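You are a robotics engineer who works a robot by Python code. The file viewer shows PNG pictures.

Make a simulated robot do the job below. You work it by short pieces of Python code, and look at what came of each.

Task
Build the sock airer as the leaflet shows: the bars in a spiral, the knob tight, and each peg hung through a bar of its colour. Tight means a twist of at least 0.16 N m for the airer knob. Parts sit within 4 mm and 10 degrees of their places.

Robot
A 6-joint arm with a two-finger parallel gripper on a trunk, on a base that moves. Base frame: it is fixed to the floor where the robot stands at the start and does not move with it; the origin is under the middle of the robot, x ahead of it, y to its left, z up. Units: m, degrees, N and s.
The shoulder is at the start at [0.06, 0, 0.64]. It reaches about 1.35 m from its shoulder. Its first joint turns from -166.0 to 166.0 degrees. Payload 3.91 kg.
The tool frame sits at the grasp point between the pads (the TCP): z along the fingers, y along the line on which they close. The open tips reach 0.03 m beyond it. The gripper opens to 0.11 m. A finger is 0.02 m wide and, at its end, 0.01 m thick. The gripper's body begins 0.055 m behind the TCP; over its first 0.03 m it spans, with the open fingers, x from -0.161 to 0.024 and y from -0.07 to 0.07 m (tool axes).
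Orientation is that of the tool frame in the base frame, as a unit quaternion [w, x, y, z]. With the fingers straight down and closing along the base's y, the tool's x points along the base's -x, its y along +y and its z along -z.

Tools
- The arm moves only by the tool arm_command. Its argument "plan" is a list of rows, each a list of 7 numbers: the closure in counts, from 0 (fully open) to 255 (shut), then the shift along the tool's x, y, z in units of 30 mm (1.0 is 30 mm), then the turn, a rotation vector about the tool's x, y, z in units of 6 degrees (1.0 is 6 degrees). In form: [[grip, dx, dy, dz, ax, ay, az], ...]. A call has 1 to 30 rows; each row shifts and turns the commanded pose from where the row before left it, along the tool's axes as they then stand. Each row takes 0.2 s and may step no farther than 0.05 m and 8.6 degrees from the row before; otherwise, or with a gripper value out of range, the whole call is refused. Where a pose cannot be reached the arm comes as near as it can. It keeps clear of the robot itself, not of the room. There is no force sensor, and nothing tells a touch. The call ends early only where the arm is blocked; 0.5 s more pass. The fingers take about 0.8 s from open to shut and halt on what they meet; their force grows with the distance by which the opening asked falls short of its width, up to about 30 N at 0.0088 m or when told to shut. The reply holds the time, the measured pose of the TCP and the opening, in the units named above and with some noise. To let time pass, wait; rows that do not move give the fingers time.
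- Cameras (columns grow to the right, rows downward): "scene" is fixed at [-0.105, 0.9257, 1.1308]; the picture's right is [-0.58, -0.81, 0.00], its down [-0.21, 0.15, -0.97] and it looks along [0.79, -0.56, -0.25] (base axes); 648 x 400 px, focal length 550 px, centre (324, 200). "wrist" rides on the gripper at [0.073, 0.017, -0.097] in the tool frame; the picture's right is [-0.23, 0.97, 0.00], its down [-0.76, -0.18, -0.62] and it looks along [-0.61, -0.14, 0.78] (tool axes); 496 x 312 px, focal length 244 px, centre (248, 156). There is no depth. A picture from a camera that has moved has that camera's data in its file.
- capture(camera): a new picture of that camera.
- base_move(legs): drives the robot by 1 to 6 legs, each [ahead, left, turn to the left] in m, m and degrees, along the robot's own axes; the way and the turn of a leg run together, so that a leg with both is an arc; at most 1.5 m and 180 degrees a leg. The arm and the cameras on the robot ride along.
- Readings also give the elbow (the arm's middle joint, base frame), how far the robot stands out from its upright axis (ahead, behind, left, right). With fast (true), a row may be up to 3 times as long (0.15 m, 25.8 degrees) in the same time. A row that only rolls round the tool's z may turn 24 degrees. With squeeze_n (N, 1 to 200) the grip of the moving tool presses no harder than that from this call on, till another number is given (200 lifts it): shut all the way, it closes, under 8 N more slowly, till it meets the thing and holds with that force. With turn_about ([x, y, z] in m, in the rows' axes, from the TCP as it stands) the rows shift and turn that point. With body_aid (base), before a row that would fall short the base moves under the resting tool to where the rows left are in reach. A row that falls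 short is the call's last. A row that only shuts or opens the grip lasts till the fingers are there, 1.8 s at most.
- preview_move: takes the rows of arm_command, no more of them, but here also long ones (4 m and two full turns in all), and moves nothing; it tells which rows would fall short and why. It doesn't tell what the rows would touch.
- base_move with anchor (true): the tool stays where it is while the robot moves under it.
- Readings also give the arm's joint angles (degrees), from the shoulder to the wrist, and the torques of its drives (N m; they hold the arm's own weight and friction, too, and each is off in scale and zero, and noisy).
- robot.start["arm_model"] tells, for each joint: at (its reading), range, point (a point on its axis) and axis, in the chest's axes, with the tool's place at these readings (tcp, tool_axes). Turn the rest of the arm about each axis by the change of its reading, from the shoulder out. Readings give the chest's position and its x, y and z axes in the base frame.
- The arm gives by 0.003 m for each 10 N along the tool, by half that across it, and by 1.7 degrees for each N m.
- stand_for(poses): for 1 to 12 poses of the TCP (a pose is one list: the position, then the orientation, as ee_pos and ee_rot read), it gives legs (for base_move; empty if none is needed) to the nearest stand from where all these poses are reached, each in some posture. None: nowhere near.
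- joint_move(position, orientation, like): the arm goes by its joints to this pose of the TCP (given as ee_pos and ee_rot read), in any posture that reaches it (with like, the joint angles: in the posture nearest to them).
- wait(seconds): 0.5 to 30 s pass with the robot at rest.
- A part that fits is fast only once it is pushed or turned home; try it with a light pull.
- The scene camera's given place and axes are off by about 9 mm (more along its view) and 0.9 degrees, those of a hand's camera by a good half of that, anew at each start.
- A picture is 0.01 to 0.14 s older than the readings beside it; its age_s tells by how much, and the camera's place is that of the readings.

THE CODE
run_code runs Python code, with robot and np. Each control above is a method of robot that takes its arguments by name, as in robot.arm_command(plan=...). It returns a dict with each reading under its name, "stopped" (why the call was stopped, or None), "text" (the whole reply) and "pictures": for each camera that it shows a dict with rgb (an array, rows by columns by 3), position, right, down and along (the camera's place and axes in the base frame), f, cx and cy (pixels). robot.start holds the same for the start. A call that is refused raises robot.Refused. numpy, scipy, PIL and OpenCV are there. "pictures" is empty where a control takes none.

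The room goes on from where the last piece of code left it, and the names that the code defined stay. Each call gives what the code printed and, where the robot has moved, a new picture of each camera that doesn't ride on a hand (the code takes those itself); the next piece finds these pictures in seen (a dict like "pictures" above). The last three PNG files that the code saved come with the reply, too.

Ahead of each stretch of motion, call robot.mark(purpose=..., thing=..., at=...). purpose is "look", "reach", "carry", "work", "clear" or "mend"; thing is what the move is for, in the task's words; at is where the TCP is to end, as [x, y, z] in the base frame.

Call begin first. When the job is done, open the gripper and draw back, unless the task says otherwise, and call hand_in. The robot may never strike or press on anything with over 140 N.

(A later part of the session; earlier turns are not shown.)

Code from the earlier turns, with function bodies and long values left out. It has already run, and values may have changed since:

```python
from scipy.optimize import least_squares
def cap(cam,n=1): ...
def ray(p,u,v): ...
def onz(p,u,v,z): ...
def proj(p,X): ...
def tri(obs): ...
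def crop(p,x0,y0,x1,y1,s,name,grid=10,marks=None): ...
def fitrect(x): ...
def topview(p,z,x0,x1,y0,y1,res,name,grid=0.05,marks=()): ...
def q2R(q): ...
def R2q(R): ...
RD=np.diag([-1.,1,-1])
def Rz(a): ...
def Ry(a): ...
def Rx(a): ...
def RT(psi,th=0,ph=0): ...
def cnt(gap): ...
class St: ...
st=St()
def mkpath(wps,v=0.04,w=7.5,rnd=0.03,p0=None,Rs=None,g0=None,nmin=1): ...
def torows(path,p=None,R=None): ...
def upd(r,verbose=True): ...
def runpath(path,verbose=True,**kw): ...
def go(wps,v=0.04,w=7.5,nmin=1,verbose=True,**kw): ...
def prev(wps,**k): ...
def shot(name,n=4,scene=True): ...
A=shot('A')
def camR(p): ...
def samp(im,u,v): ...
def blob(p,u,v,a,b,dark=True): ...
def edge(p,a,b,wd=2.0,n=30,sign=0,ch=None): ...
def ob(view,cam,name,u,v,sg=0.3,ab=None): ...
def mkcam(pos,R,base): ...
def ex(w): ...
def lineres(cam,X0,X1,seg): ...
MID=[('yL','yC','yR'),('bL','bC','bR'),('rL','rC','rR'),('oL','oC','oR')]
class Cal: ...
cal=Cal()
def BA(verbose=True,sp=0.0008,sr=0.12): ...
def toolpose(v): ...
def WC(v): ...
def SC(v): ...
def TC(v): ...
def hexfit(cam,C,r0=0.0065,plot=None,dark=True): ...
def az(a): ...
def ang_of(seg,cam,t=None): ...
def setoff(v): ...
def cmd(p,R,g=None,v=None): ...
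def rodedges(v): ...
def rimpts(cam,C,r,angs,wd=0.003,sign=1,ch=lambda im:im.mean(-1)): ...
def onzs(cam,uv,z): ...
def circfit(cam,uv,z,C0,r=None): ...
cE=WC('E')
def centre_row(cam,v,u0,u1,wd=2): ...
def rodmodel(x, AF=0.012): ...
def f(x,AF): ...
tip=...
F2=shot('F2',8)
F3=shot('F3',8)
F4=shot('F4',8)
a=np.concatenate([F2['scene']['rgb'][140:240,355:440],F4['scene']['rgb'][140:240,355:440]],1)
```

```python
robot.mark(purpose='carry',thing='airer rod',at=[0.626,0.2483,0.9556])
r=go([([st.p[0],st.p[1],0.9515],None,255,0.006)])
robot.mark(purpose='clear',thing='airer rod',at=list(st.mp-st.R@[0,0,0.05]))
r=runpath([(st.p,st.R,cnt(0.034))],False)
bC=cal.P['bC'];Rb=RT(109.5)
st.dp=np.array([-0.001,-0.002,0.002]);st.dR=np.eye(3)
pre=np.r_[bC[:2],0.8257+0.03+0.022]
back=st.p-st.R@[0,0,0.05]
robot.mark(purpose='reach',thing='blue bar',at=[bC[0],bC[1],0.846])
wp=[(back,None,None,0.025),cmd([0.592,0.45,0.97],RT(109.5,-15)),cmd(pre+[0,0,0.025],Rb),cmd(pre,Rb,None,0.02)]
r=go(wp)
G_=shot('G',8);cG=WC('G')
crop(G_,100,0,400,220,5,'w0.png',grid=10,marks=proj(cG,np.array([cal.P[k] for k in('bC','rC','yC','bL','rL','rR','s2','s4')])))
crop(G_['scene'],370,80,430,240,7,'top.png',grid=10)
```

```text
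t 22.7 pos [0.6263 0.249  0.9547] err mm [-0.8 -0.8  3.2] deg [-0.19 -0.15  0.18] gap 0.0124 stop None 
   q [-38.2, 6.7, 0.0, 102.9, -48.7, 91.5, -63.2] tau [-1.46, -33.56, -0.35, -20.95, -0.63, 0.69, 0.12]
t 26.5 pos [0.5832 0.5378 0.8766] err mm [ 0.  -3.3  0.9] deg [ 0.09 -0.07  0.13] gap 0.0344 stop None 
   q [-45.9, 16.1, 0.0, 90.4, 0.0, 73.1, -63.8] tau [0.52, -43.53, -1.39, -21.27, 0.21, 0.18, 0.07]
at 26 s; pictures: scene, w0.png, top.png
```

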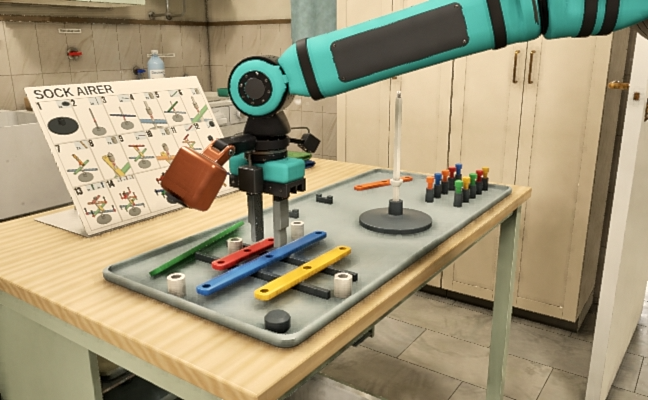

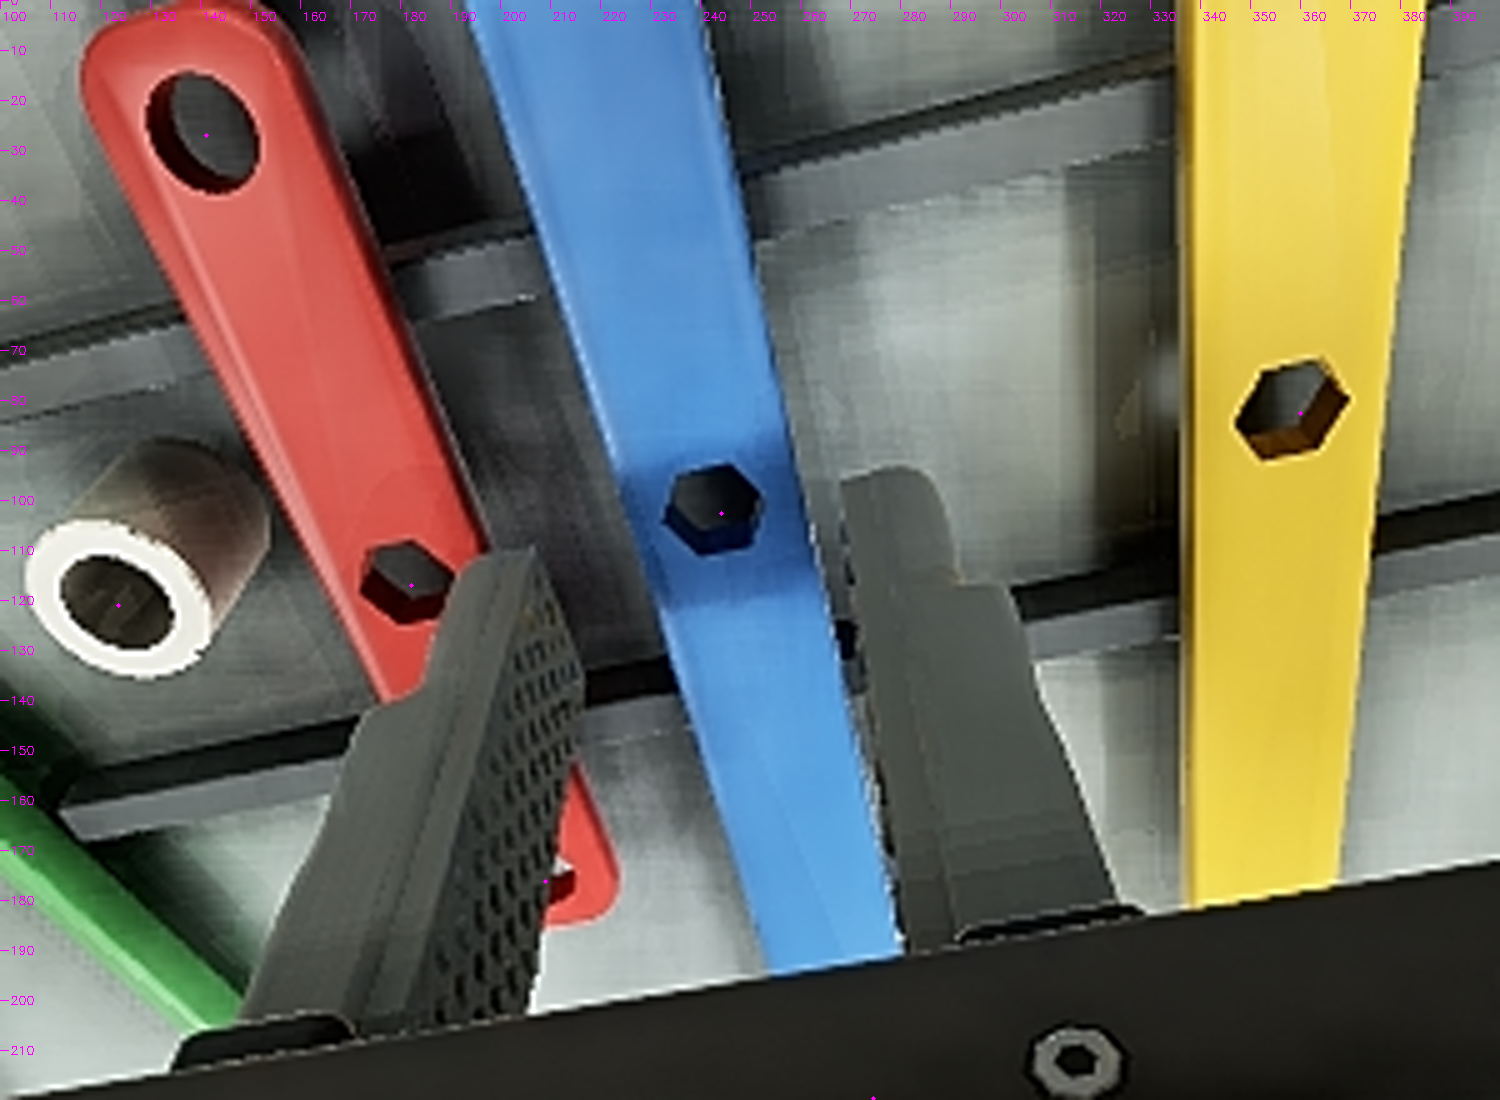

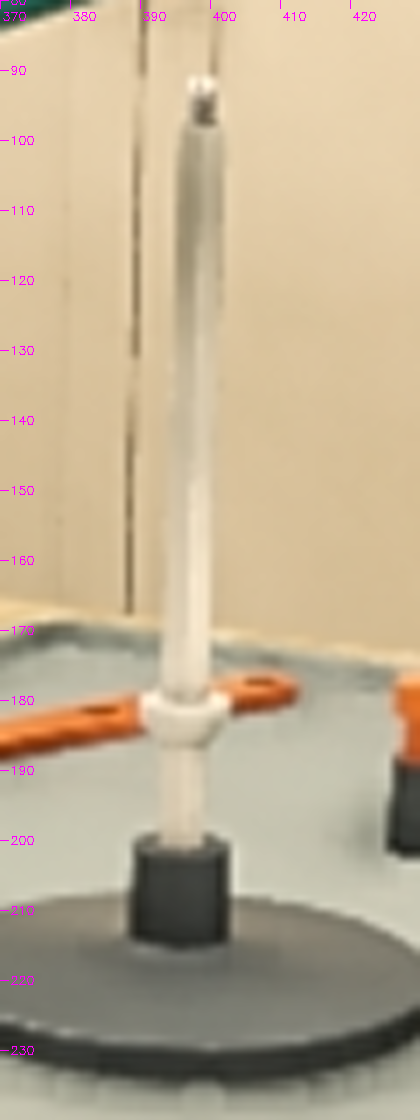

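```python
def holefit(cam,C,r0,kind='round',dark=True,ch=lambda im:im.max(-1),angs=np.arange(0,360,4.),rng=(0.65,1.35)):
    C=np.array(C,float)
    for it in range(2):
        an=np.radians(angs);rr=np.linspace(r0*rng[0],r0*rng[1],60)
        P=C+np.stack([np.cos(an)[:,None]*rr,np.sin(an)[:,None]*rr,0*an[:,None]*rr],-1);uv=proj(cam,P)
        I=samp(ch(cam['rgb']),uv[...,0],uv[...,1]);g=np.gradient(I,axis=1)*(1 if dark else -1);r=rr[np.argmax(g,1)]
        xy=np.stack([r*np.cos(an),r*np.sin(an)],-1)
        if kind=='round':
            b=least_squares(lambda x:(np.linalg.norm(xy-x[:2],axis=1)-x[2])*1000,[0,0,r0],loss='cauchy',f_scale=0.2);a=0
        else:
            def f(x):
                n=np.radians(x[3]+60*np.arange(6));return (np.max((xy-x[:2])@np.array([np.cos(n),np.sin(n)]),1)-x[2])*1000
            b=min((least_squares(f,[0,0,r0,a],loss='cauchy',f_scale=0.2) for a in (0,20,40)),key=lambda q:q.cost);a=b.x[3]%60
        C[:2]+=b.x[:2]
    return C,round(2000*b.x[2],2),round(a,1),round(float(np.median(np.abs(b.fun))),2)
for n,k,r0 in(('bC','hex',.0065),('yC','hex',.0065),('rR','round',.006),('s2','round',.007)):
    o=holefit(cG,cal.P[n],r0,k);print(n,o);ob('G','w',n,*proj(cG,o[0]),0.25)
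o=holefit(cG,cal.P['rC'],.0065,'hex');print(o);ob('G','w','rC',*proj(cG,o[0]),0.5)
print('spacer outer',holefit(cG,cal.P['s2'],.012,'round',dark=False,rng=(.85,1.15),ch=lambda im:im.min(-1)))
ob('E','w','oL',127.56,79.24);ob('E','w','oC',141.97,35.83)
ob('E','w','sock',*proj(cE,[0.631,0.2341,0.85]),0.6)
BA()
cG=WC('G');sG=SC('G')
eL=edge(G_,(195,5),(252,188),3,50);eR=edge(G_,(241,5),(277,180),3,50)
for e in(eL,eR): print([(onz(cG,*q,0.8245)-cal.P['bC'])@az(19.5) for q in e])
def axis_z(cam,u,v,xy):
    d=ray(cam,u,v);t=((np.array(xy)-cam['position'][:2])@d[:2])/(d[:2]@d[:2]);X=cam['position']+t*d
    return X
for nm,px in(('top',(398.9,91.0)),('shoulder',(398.8,97.3)),('collar',(396.4,180.0))): print(nm,axis_z(sG,*px,cal.P['sock'][:2]))
crop(G_['scene'],388,84,410,110,30,'top.png',grid=2)
```

```text
bC (array([0.583 , 0.539 , 0.8257]), np.float64(12.37), np.float64(49.2), 0.07)
yC (array([0.512 , 0.5171, 0.8257]), np.float64(12.22), np.float64(49.5), 0.06)
rR (array([0.6434, 0.5004, 0.8258]), np.float64(12.07), 0, 0.07)
s2 (array([0.661 , 0.5577, 0.8332]), np.float64(14.37), 0, 0.06)
(array([0.6243, 0.5546, 0.8257]), np.float64(12.24), np.float64(49.2), 0.07)
spacer outer (array([0.6606, 0.5574, 0.8332]), np.float64(23.83), 0, 0.08)
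cost 13.972357245518172 he [ 0.0696  0.0201 -0.0983] [0.1207 0.1116 0.0993] sd [0.2977 0.2476 0.7566] [0.0985 0.0848 0.0526] 
scene [-0.0041 -0.0029  0.0085] [-1.3046 -0.5224  0.3657] geom [-0.0004  0.0002 -0.001   0.0002]
   prior [-0.9  0.7 -0.1  0.2  0.2  0.2 -0.5 -0.3  0.9 -1.6 -0.7  0.5 -0.8  0.2 -0.1  1.1]
A dpos [0.2 0.5 0.4] vs cmd [-1.9 -2.8  0.8] [ 0.05  0.15 -0.12]
B dpos [-0.3  0.3 -0.1] vs cmd [-0.3 -2.3  1.8] [ 0.34  0.01 -0.09]
E dpos [ 0.3 -0.4 -0.1] vs cmd [-1.2 -1.8  3.4] [ 0.17 -0.05  0.15]
G dpos [0.3 0.2 0.7] vs cmd [ 0.4 -3.2  1.6] [ 0.04 -0.05  0.12]
start dpos [-0.2 -0.5 -0.2] vs cmd [-0.2 -0.5 -0.2] [-0.   -0.03 -0.07]
bC [0.5826 0.5392 0.825 ] [0.5 0.5 0.9]
bL [0.5395 0.6613 0.825 ] [0.7 0.7 0.9]
bR [0.6258 0.4171 0.825 ] [0.7 0.6 0.9]
knob [0.4092 0.627  0.8254] [1.7 0.9 1.6]
oC [0.871  0.0521 0.8114] [1.9 1.8 1.7]
oL [0.8724 0.1284 0.8114] [1.8 1.4 1.7]
oR [ 0.8696 -0.0241  0.8114] [2.3 2.3 1.7]
rC [0.6242 0.555  0.825 ] [0.6 0.5 0.9]
rL [0.6049 0.6094 0.8249] [0.7 0.6 0.9]
rR [0.6435 0.5004 0.825 ] [0.6 0.5 0.9]
s1 [0.4422 0.504  0.8327] [0.8 0.7 0.9]
s2 [0.661  0.558  0.8327] [0.6 0.5 0.9]
s3 [0.6737 0.4304 0.8327] [2.  1.4 0.9]
s4 [0.5764 0.6891 0.8327] [1.6 0.9 0.9]
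sock [0.6312 0.2338 0.8501] [0.5 0.5 1. ]
yC [0.5112 0.5172 0.8249] [0.5 0.4 0.9]
yL [0.48   0.6055 0.825 ] [0.5 0.5 0.9]
yR [0.5423 0.4289 0.8249] [0.5 0.5 0.9]
[np.float64(0.011710511465804329), np.float64(0.011695350111001212)]
[np.float64(-0.012028582344835158), np.float64(-0.01254771296732599)]
top [0.6316 0.2343 1.0544]
shoulder [0.6316 0.2342 1.0433]
collar [0.6316 0.2343 0.8899]
at 26 s; pictures: top.png
```

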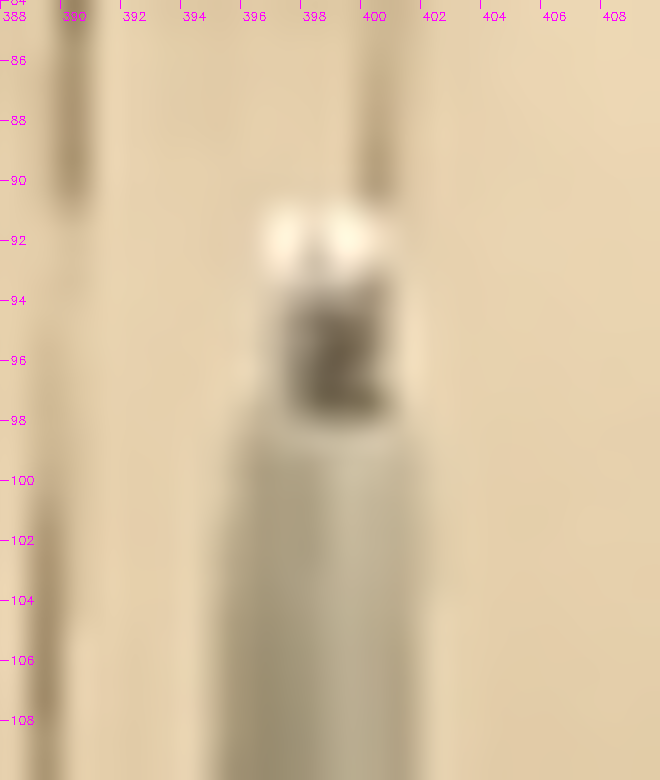

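```python
setoff('G');bC=cal.P['bC']
robot.mark(purpose='reach',thing='blue bar',at=[bC[0],bC[1],0.846])
go([cmd([bC[0],bC[1],0.846],Rb)],v=0.015)
runpath([(st.p,st.R,255)])
H_=shot('H',4)
ROD=np.array([0.6313,0.2340]);ZT=1.0545;ZS=1.0425;ZC=0.890
robot.mark(purpose='carry',thing='blue bar',at=[ROD[0],ROD[1],1.02])
st.dp=np.array([-0.0003,-0.002,0.002]);st.dR=np.eye(3)
if 0.02<st.last['finger_gap']<0.026:
    go([(st.p+[0,0,0.04],None,255,0.025),cmd([0.60,0.44,1.10],Rb),cmd([*ROD,1.112],Rb),cmd([*ROD,1.092],Rb,None,0.012)])
I_=shot('I',8)
crop(H_,170,60,330,200,6,'tray.png',grid=10)
crop(I_,170,60,330,200,7,'w0.png',grid=10)
crop(I_['scene'],320,30,470,130,9,'top.png',grid=10)
```

```text
t 27.5 pos [0.5836 0.5407 0.8467] err mm [ 1.3 -1.7  2.3] deg [ 0.2  -0.03  0.25] gap 0.0344 stop None 
   q [-46.0, 16.9, 0.0, 92.5, 0.0, 70.2, -63.6] tau [0.35, -43.74, -0.97, -20.89, 0.16, 0.16, 0.15]
t 28.0 pos [0.5831 0.5412 0.8464] err mm [ 0.8 -1.2  2. ] deg [ 0.2  -0.03  0.25] gap 0.0234 stop None 
   q [-46.0, 16.9, 0.0, 92.5, 0.0, 70.3, -63.6] tau [-0.58, -43.46, -1.58, -21.25, 0.24, 0.22, 0.08]
t 31.6 pos [0.6296 0.2323 1.0924] err mm [-2.  -3.7  2.4] deg [0.   0.   0.13] gap 0.0234 stop None 
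   q [-22.3, 2.0, 0.0, 85.6, 0.0, 92.2, -87.4] tau [0.7, -30.35, -1.92, -21.61, 0.39, 0.25, 0.14]
at 32 s; pictures: scene, tray.png, w0.png, top.png
```

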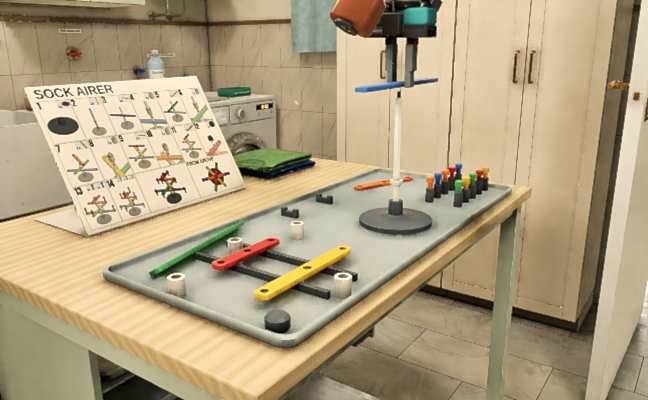

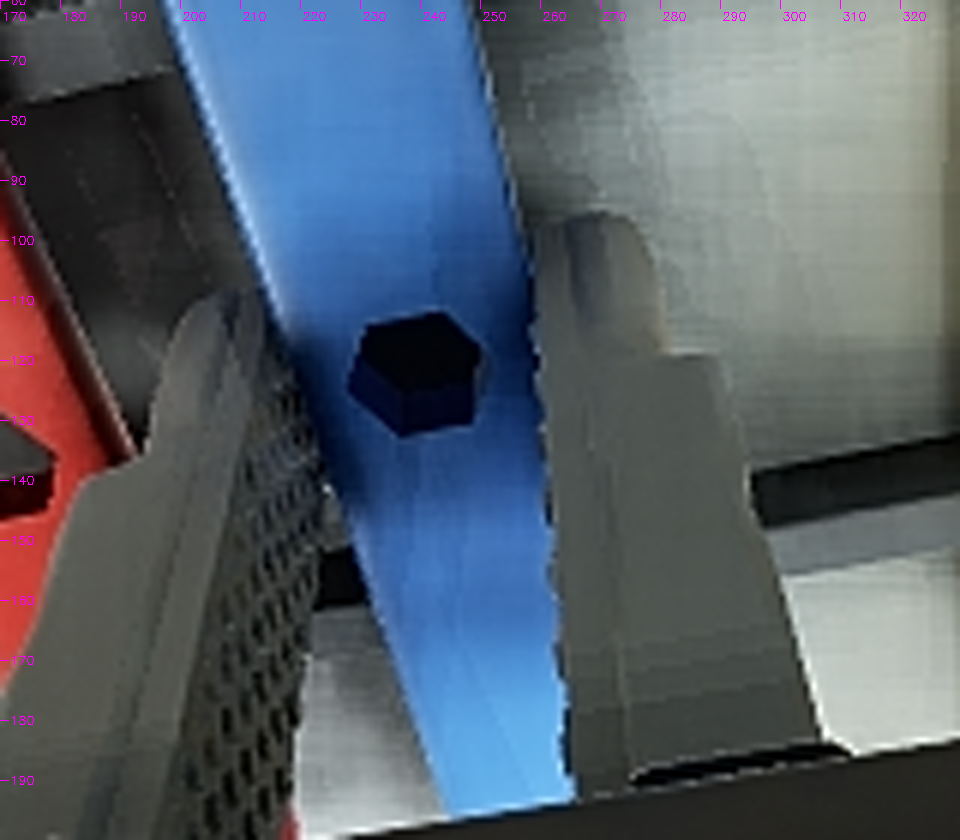

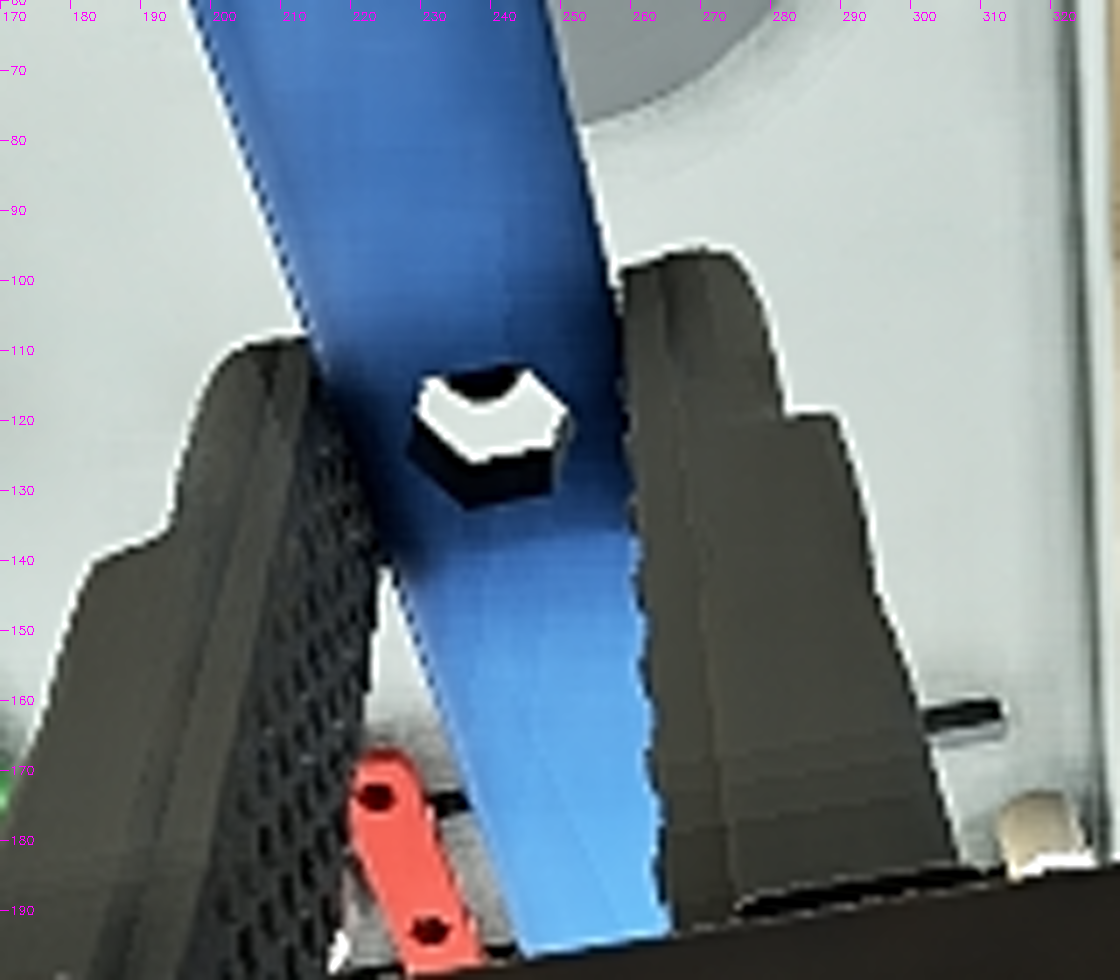

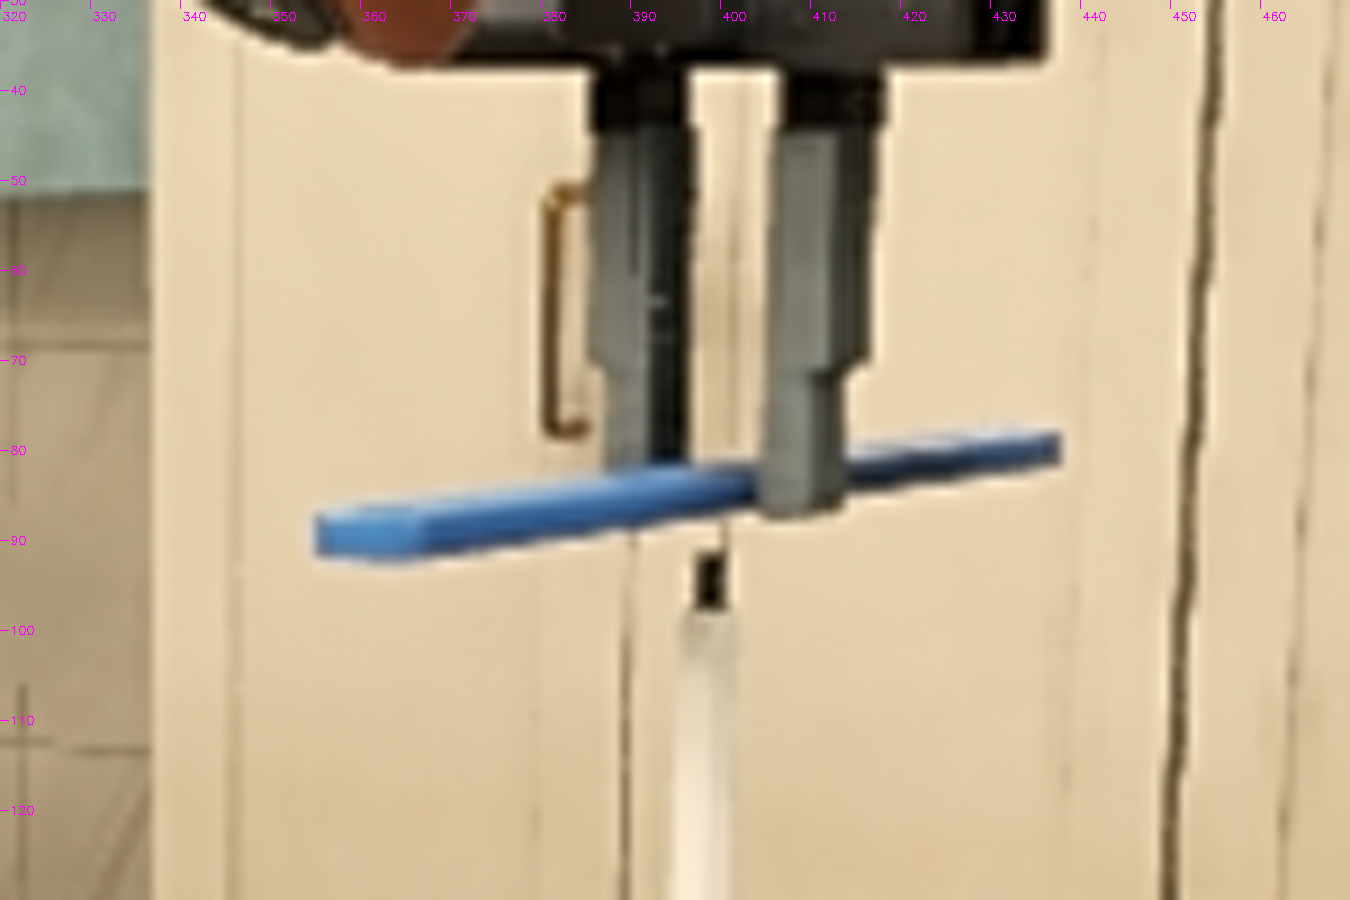

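```python
def toolcam(v):
    # camera in a flipped tool frame (x=-tool x, y=tool y, z=-tool z), so that z is up as in the world
    c=TC(v);o=dict(c)
    for k in('position','right','down','along'): o[k]=RD@c[k]
    return o
def barhole(v,zt,x0=0,y0=0):
    o=holefit(toolcam(v),[x0,y0,-zt],0.0065,'hex');return RD@o[0],o[1:]
zt=toolpose('H')[0][2]-0.825;print(zt)
hH,o=barhole('H',zt);print(hH,o)
cI=WC('I');pI,RI=toolpose('I')
print('hole world',pI+RI@hH)
uv=np.array([(233.3,113.8),(235,115.8),(238.3,116.9),(241.5,116),(243.4,113.6)])
print(circfit(cI,uv,ZT,ROD),circfit(cI,uv,ZT,ROD,0.0033))
crop(I_,222,105,256,138,25,'w0.png',grid=2,marks=uv)
sI=SC('I');print(proj(sI,pI+RI@hH),proj(sI,[*ROD,ZT]))
```

```text
0.02212919322568796
[ 0.001  -0.0002  0.0221] (np.float64(12.5), np.float64(59.4), 0.07)
hole world [0.63   0.2322 1.0694]
(array([0.6313, 0.2337, 0.0033]), np.float64(0.007291557598727886)) (array([0.6313, 0.2337]), np.float64(0.009568048697017802))
[400.6456  82.5025] [399.1628  90.9694]
at 32 s; pictures: w0.png
```

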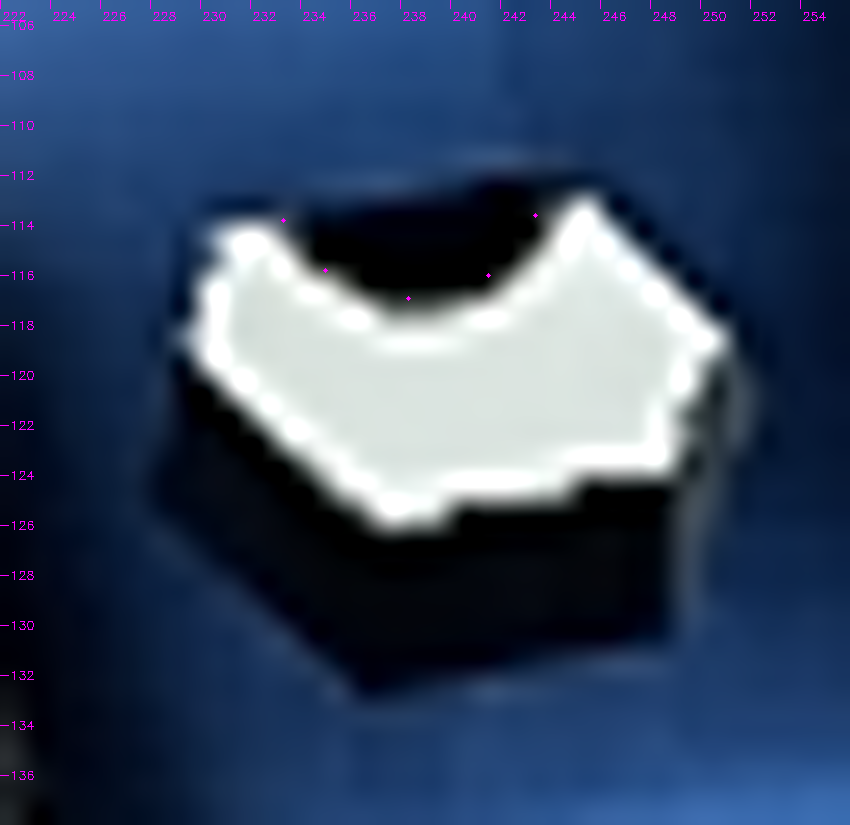

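```python
go([(st.p+[0.0005,0.0006,-0.0165],None,255)],v=0.008)
J_=shot('J',8);cJ=WC('J');pJ,RJ=toolpose('J')
print('hole world',pJ+RJ@hH)
crop(J_,222,105,258,140,25,'w0.png',grid=2,marks=proj(cJ,np.array([[*ROD,ZT],[*ROD,ZS],pJ+RJ@hH])))
crop(J_['scene'],370,70,430,115,15,'top.png',grid=5)
```

```text
t 32.5 pos [0.6312 0.2346 1.0751] err mm [-0.9 -2.   1.6] deg [0.   0.   0.13] gap 0.0234 stop None 
   q [-22.4, 2.0, 0.0, 87.3, 0.0, 90.5, -87.3] tau [1.37, -29.58, -1.27, -22.25, 0.34, 0.25, -0.02]
hole world [0.6321 0.2339 1.0532]
at 33 s; pictures: scene, w0.png, top.png
```

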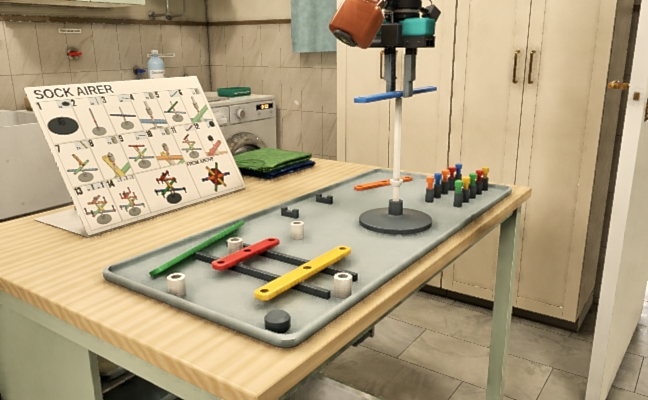

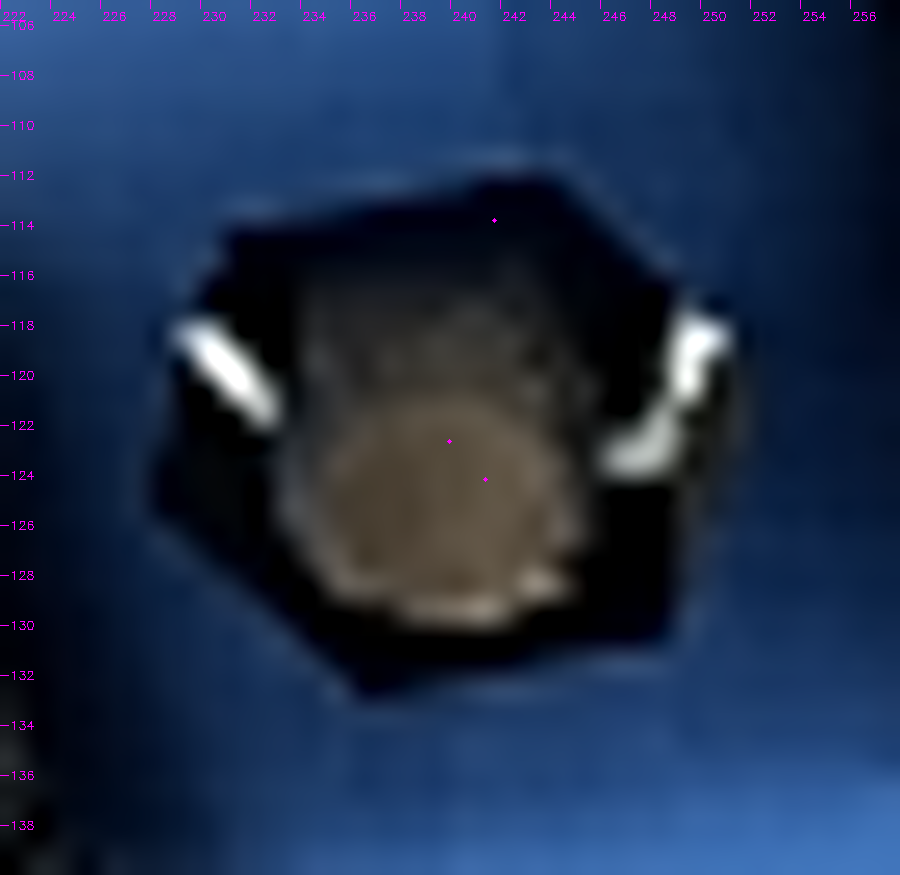

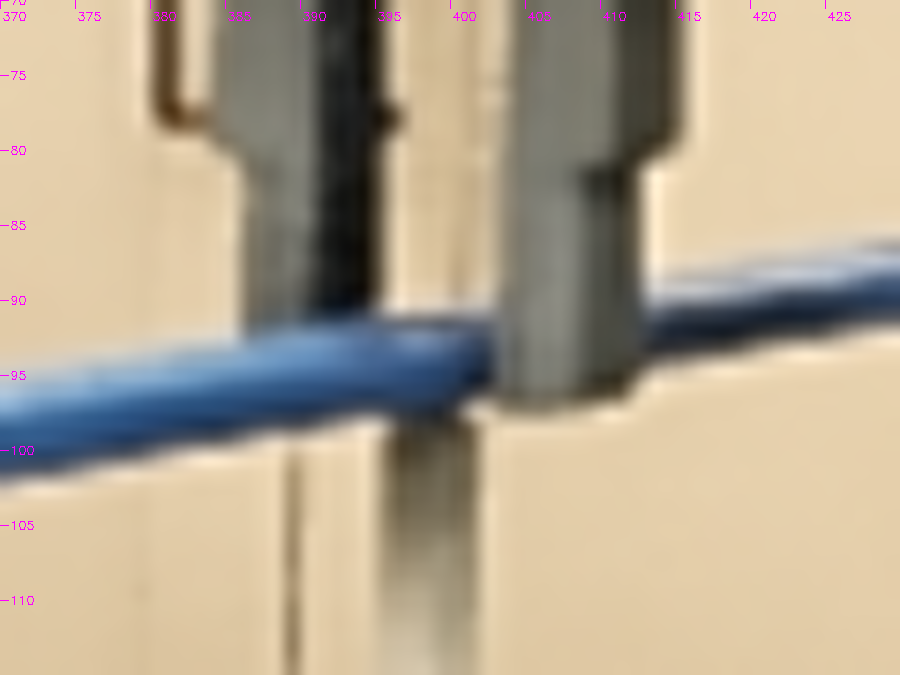

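```python
X=onz(cJ,239.5,125.2,ZT);d=(X-(pJ+RJ@hH))*[1,1,0];print(X,d*1000)
pb=st.mp.copy()
go([(st.p+0.8*d+[0,0,-0.001],None,255,0.002),(st.p+0.8*d+[0,0,-0.008],None,255,0.003)])
print((st.mp-pb)*1000)
K_=shot('K',8)
crop(K_,215,100,265,150,18,'w0.png',grid=5)
crop(K_['scene'],340,70,450,125,10,'top.png',grid=5)
```

```text
[0.6323 0.2348 1.0545] [0.1563 0.9052 0.    ]
t 33.7 pos [0.6324 0.2344 1.0684] err mm [ 0.2 -2.9  2.9] deg [0.   0.   0.13] gap 0.0234 stop None 
   q [-22.3, 2.0, 0.0, 88.0, 0.0, 89.7, -87.3] tau [0.77, -30.54, -0.59, -22.38, 0.0, 0.25, 0.03]
[ 1.2 -0.2 -6.7]
at 34 s; pictures: scene, w0.png, top.png
```

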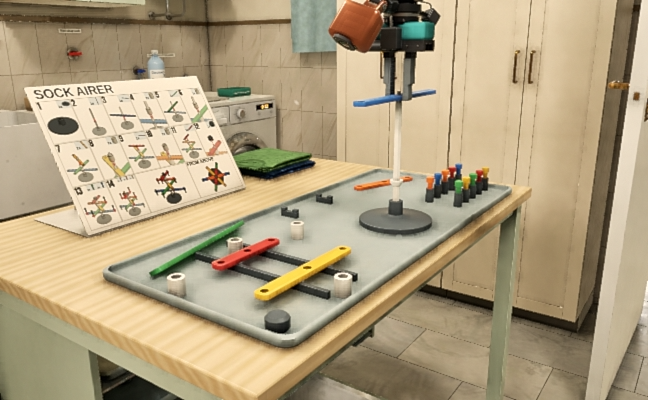

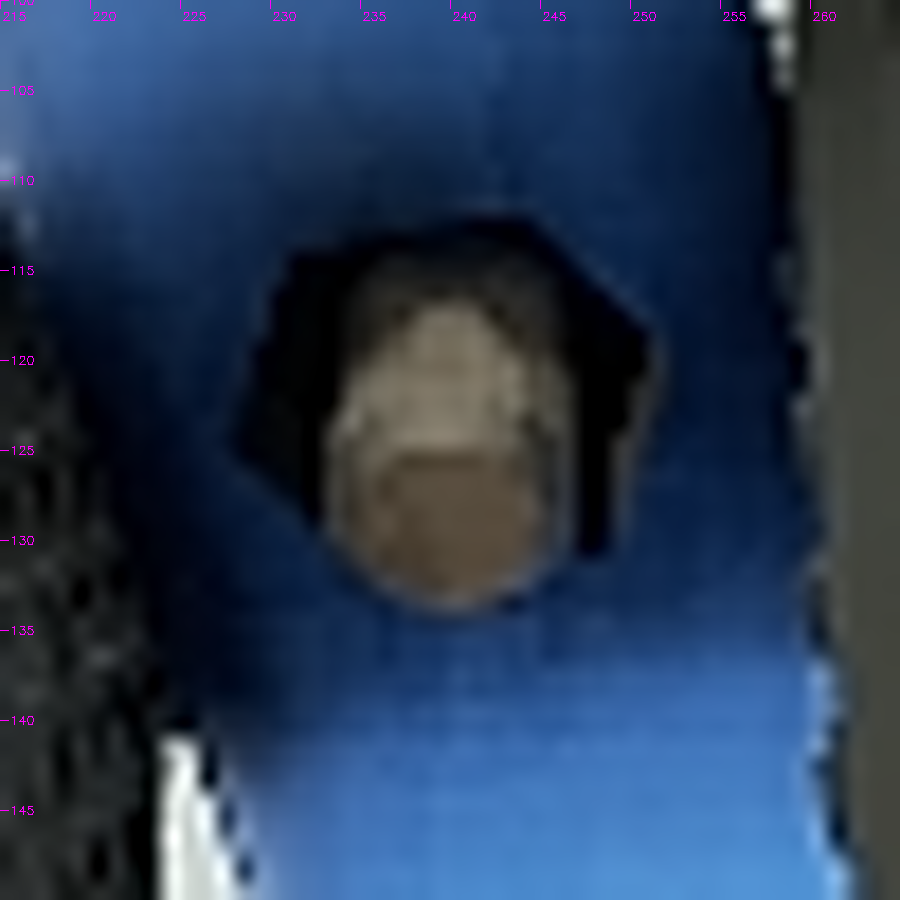

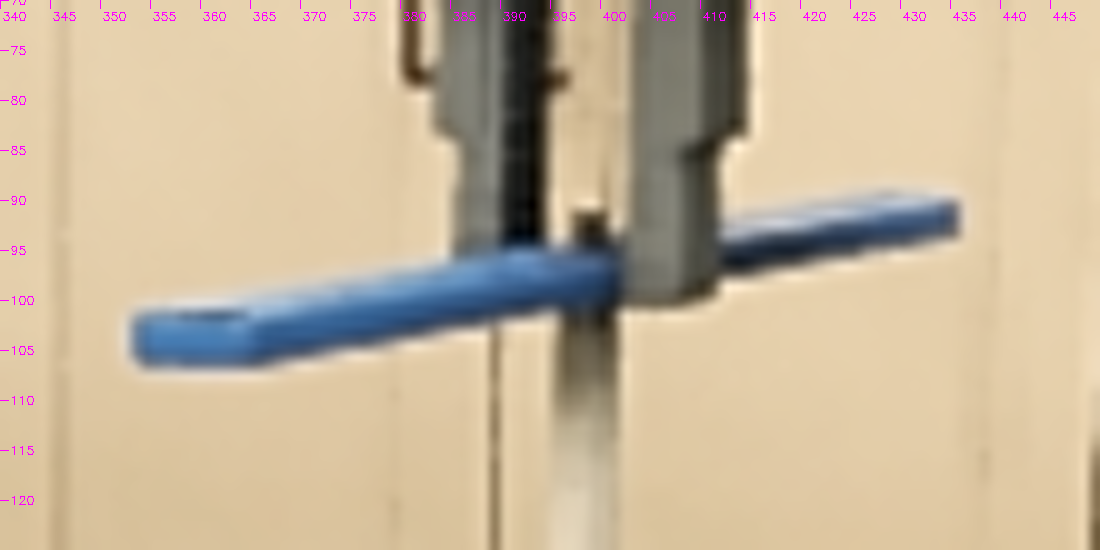

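```python
go([(st.p+[-0.0004,0,-0.008],None,255,0.006),(st.p+[-0.0006,0,-0.059],None,255,0.015)])
L_=shot('L',2)
ok=abs(st.mp[2]-st.p[2])<0.005
if ok:
    robot.mark(purpose='clear',thing='blue bar',at=list(st.mp))
    runpath([(st.p,st.R,cnt(0.04))])
M_=shot('M',4)
a=np.concatenate([L_['scene']['rgb'][60:240,330:470],M_['scene']['rgb'][60:240,330:470]],1);crop(a,0,0,280,180,5,'top.png',grid=10)
crop(M_,100,0,400,220,4,'w0.png',grid=10)
```

```text
t 35.5 pos [0.6296 0.2346 1.0087] err mm [-2.  -2.7  2.2] deg [0.   0.   0.13] gap 0.0234 stop None 
   q [-22.4, 1.7, 0.0, 94.7, 0.0, 83.5, -87.2] tau [0.98, -29.64, -1.11, -21.59, 0.19, 0.22, 0.04]
t 36.1 pos [0.6307 0.2337 1.0084] err mm [-0.9 -3.6  1.9] deg [-0.03  0.16  0.04] gap 0.0402 stop None 
   q [-22.4, 1.8, 0.0, 94.7, 0.0, 83.5, -87.3] tau [0.14, -29.04, -0.76, -21.55, 0.2, 0.15, 0.04]
at 36 s; pictures: scene, top.png, w0.png
```

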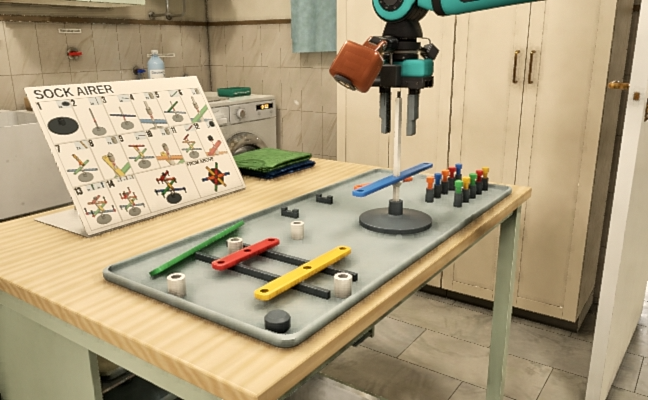

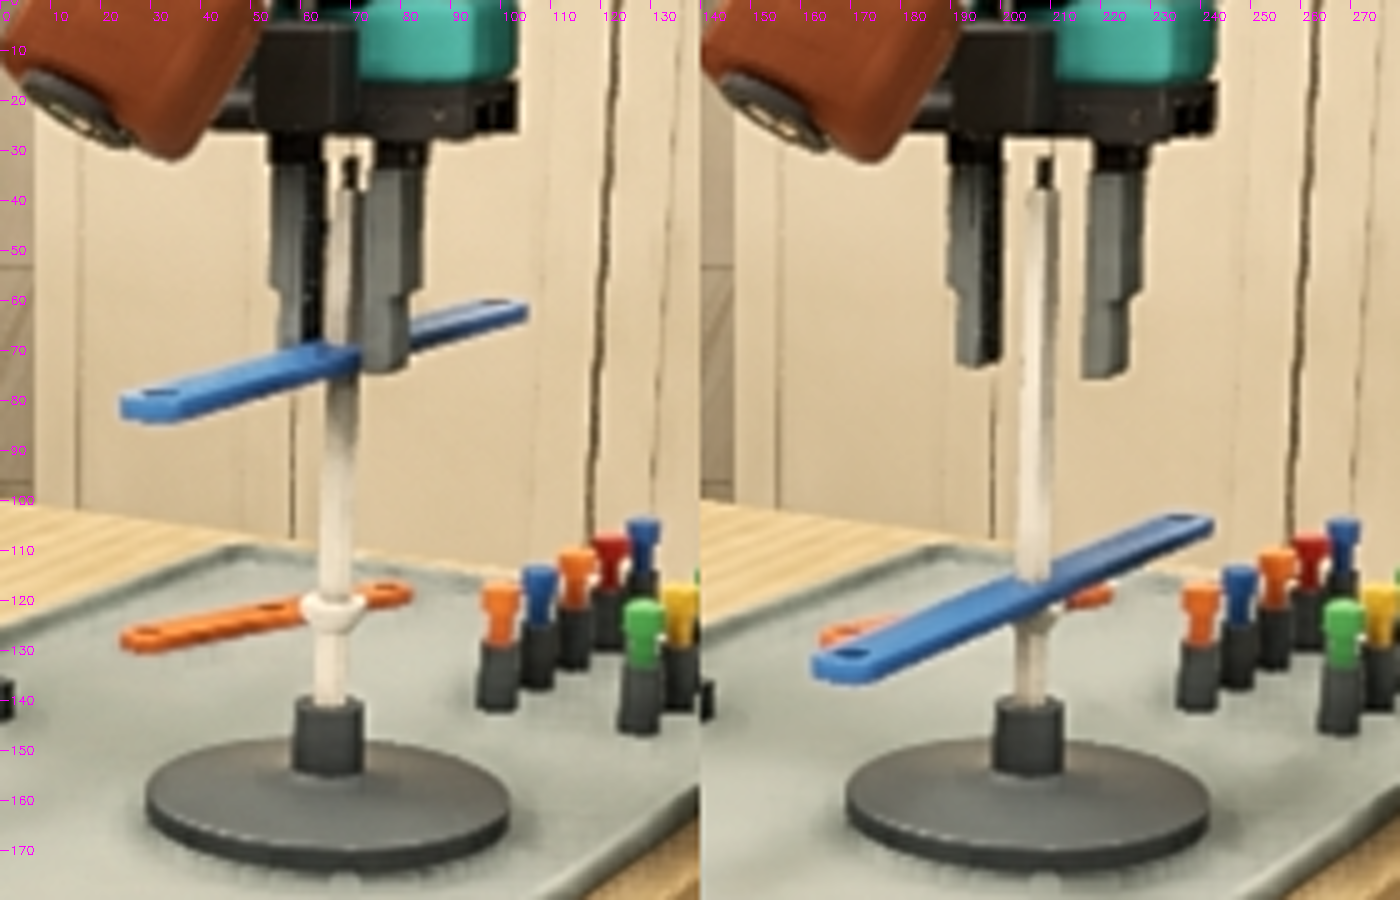

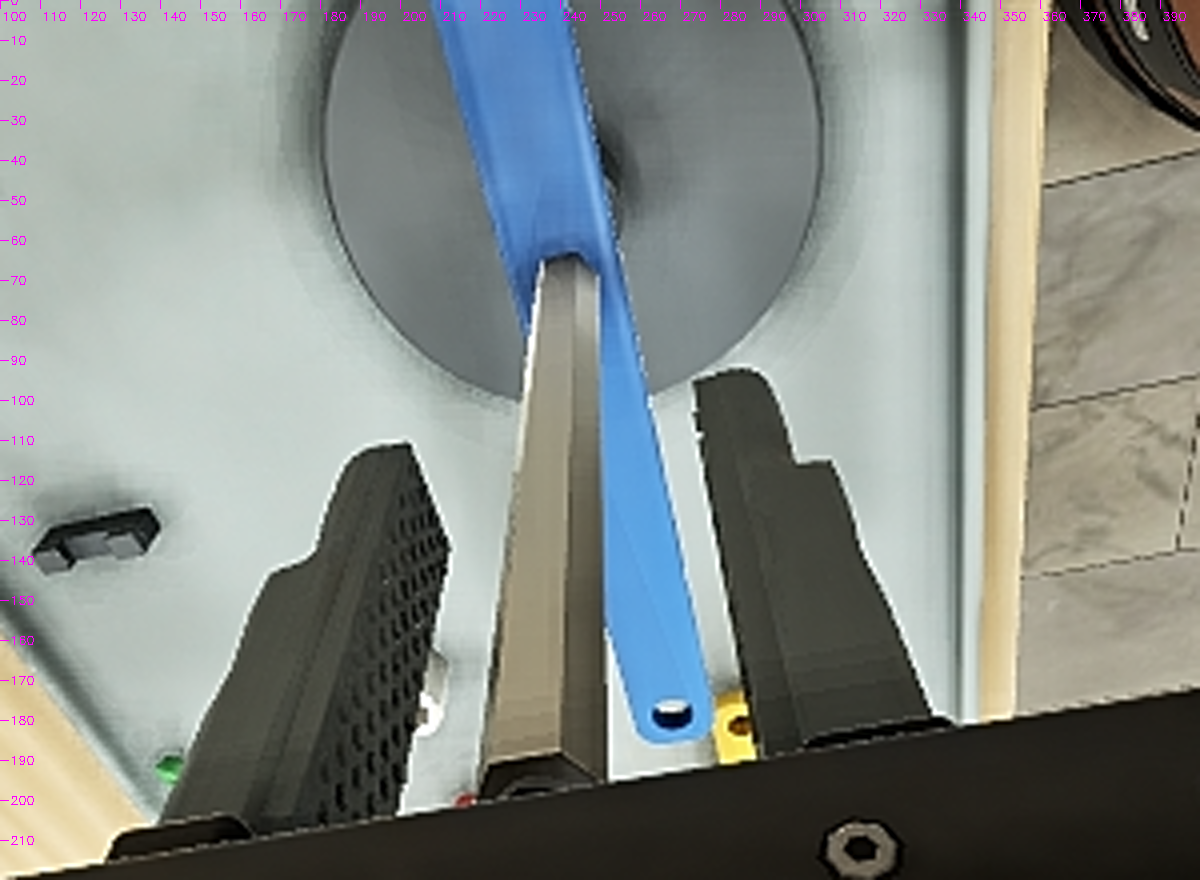

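```python
def barlevel(v,zc,r,a):
    c=SC(v);return proj(c,np.array([np.r_[ROD,zc]+k*r*az(a) for k in(1,-1)]))
print(barlevel('M',0.898,0.1295,109.5),blob(M_['scene'],360,190.5,3.5,1),blob(M_['scene'],428,164.3,2.5,0.6))
s2=cal.P['s2'];Rs=RT(19.5)
st.dp=np.array([-0.001,-0.003,0.002]);st.dR=np.eye(3)
robot.mark(purpose='reach',thing='spacer',at=[s2[0],s2[1],0.849])
go([(st.p+0.06*az(109.5)+[0,0,0.008],None,cnt(0.04),0.025),cmd([0.65,0.50,0.96],RT(35)),cmd([s2[0],s2[1],0.91],Rs),cmd([s2[0],s2[1],0.885],Rs,None,0.02)])
N_=shot('N',8);cN=WC('N')
crop(N_,40,0,460,220,3.5,'w0.png',grid=10,marks=proj(cN,np.array([cal.P[k] for k in('rC','rL','rR','s2','s3','s4')])))
```

```text
[[360.4985 190.797 ]
 [426.4571 163.5265]] (360.22, 190.62) (428.6, 164.34)
t 40.3 pos [0.6626 0.5608 0.8855] err mm [ 0.6 -0.2  2.5] deg [-0.02  0.11  0.08] gap 0.0402 stop None 
   q [-43.0, 22.9, 0.0, 79.6, -0.1, 77.3, 23.5] tau [0.3, -50.42, -0.72, -21.49, -0.11, 0.0, 0.1]
at 40 s; pictures: scene, w0.png
```

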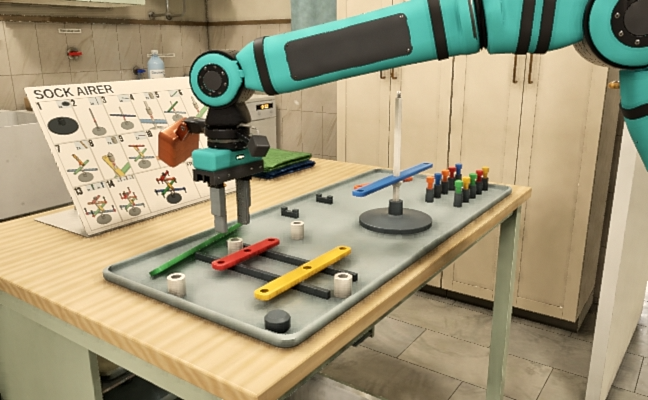

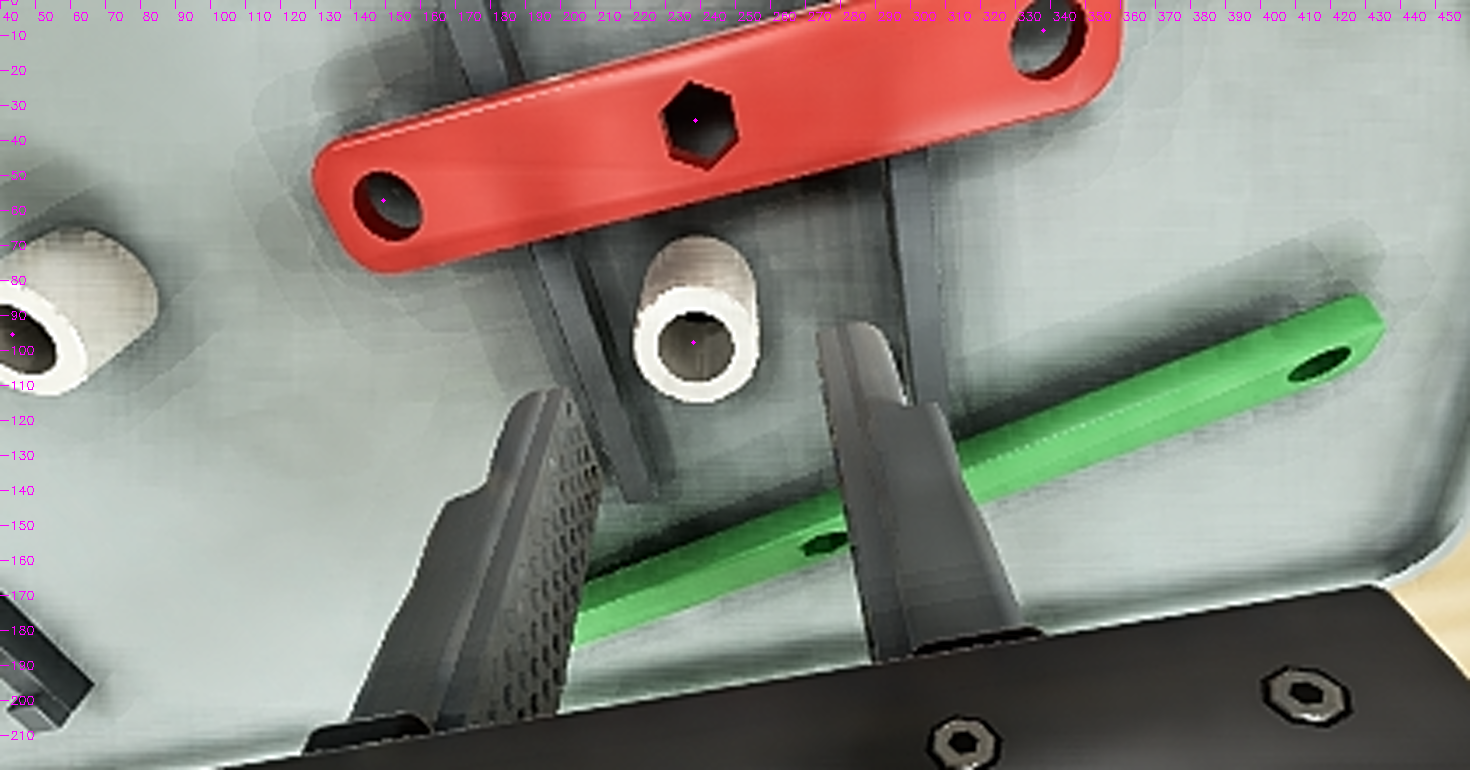

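```python
for n,k,r0 in(('rC','hex',.0065),('rR','round',.006),('s2','round',.007)):
    o=holefit(cN,cal.P[n],r0,k);print(n,o);ob('N','w',n,*proj(cN,o[0]),0.25)
o=holefit(cN,cal.P['rL'],.006,'round',angs=np.arange(-90,130,4.));print(o);ob('N','w','rL',*proj(cN,o[0]),0.4)
o=holefit(cN,cal.P['s3'],.007,'round',angs=np.arange(0,220,4.));print(o);ob('N','w','s3',*proj(cN,o[0]),0.6)
ob('N','w','gL',416.7,103.8,0.4);ob('N','w','gC',275.6,154.9,0.7)
ob('A','w','gL',335.5,152.5,0.4);ob('A','w','gC',268.6,174.6,0.4);ob('A','w','gR',210,193.3,0.4)
MID.append(('gL','gC','gR'));cal.P['gR']=np.array([.76,.5,.817])
BA(False)
for k in('gL','gC','gR','s2','s3'):print(k,cal.P[k])
d=cal.P['gL']-cal.P['gR'];print(np.linalg.norm(d)/2,np.degrees(np.arctan2(d[1],d[0])))
cN=WC('N');crop(N_,380,75,445,125,18,'w0.png',grid=5);crop(A,195,140,350,200,9,'tray.png',grid=5);crop(N_,195,125,300,195,12,'top.png',grid=5)
```

```text
rC (array([0.6253, 0.5558, 0.825 ]), np.float64(12.47), np.float64(49.0), 0.05)
rR (array([0.6447, 0.5012, 0.825 ]), np.float64(12.13), 0, 0.04)
s2 (array([0.6622, 0.5587, 0.8327]), np.float64(14.52), 0, 0.05)
(array([0.6059, 0.6106, 0.8249]), np.float64(12.03), 0, 0.07)
(array([0.6748, 0.4304, 0.8327]), np.float64(14.54), 0, 0.07)
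cost 17.301885424726926 he [ 0.0697  0.02   -0.0984] [0.1106 0.1311 0.0958] sd [0.2964 0.2328 0.749 ] [0.0946 0.0797 0.0516] 
scene [-0.0047 -0.0021  0.0086] [-1.2901 -0.5197  0.394 ] geom [-0.0004  0.0002 -0.001   0.0003]
gL [0.6566 0.6884 0.8196]
gC [0.7146 0.5938 0.8203]
gR [0.7726 0.4992 0.821 ]
s2 [0.6614 0.5582 0.8328]
s3 [0.6741 0.4303 0.8328]
0.11096056439709782 121.52098270190785
at 40 s; pictures: w0.png, tray.png, top.png
```

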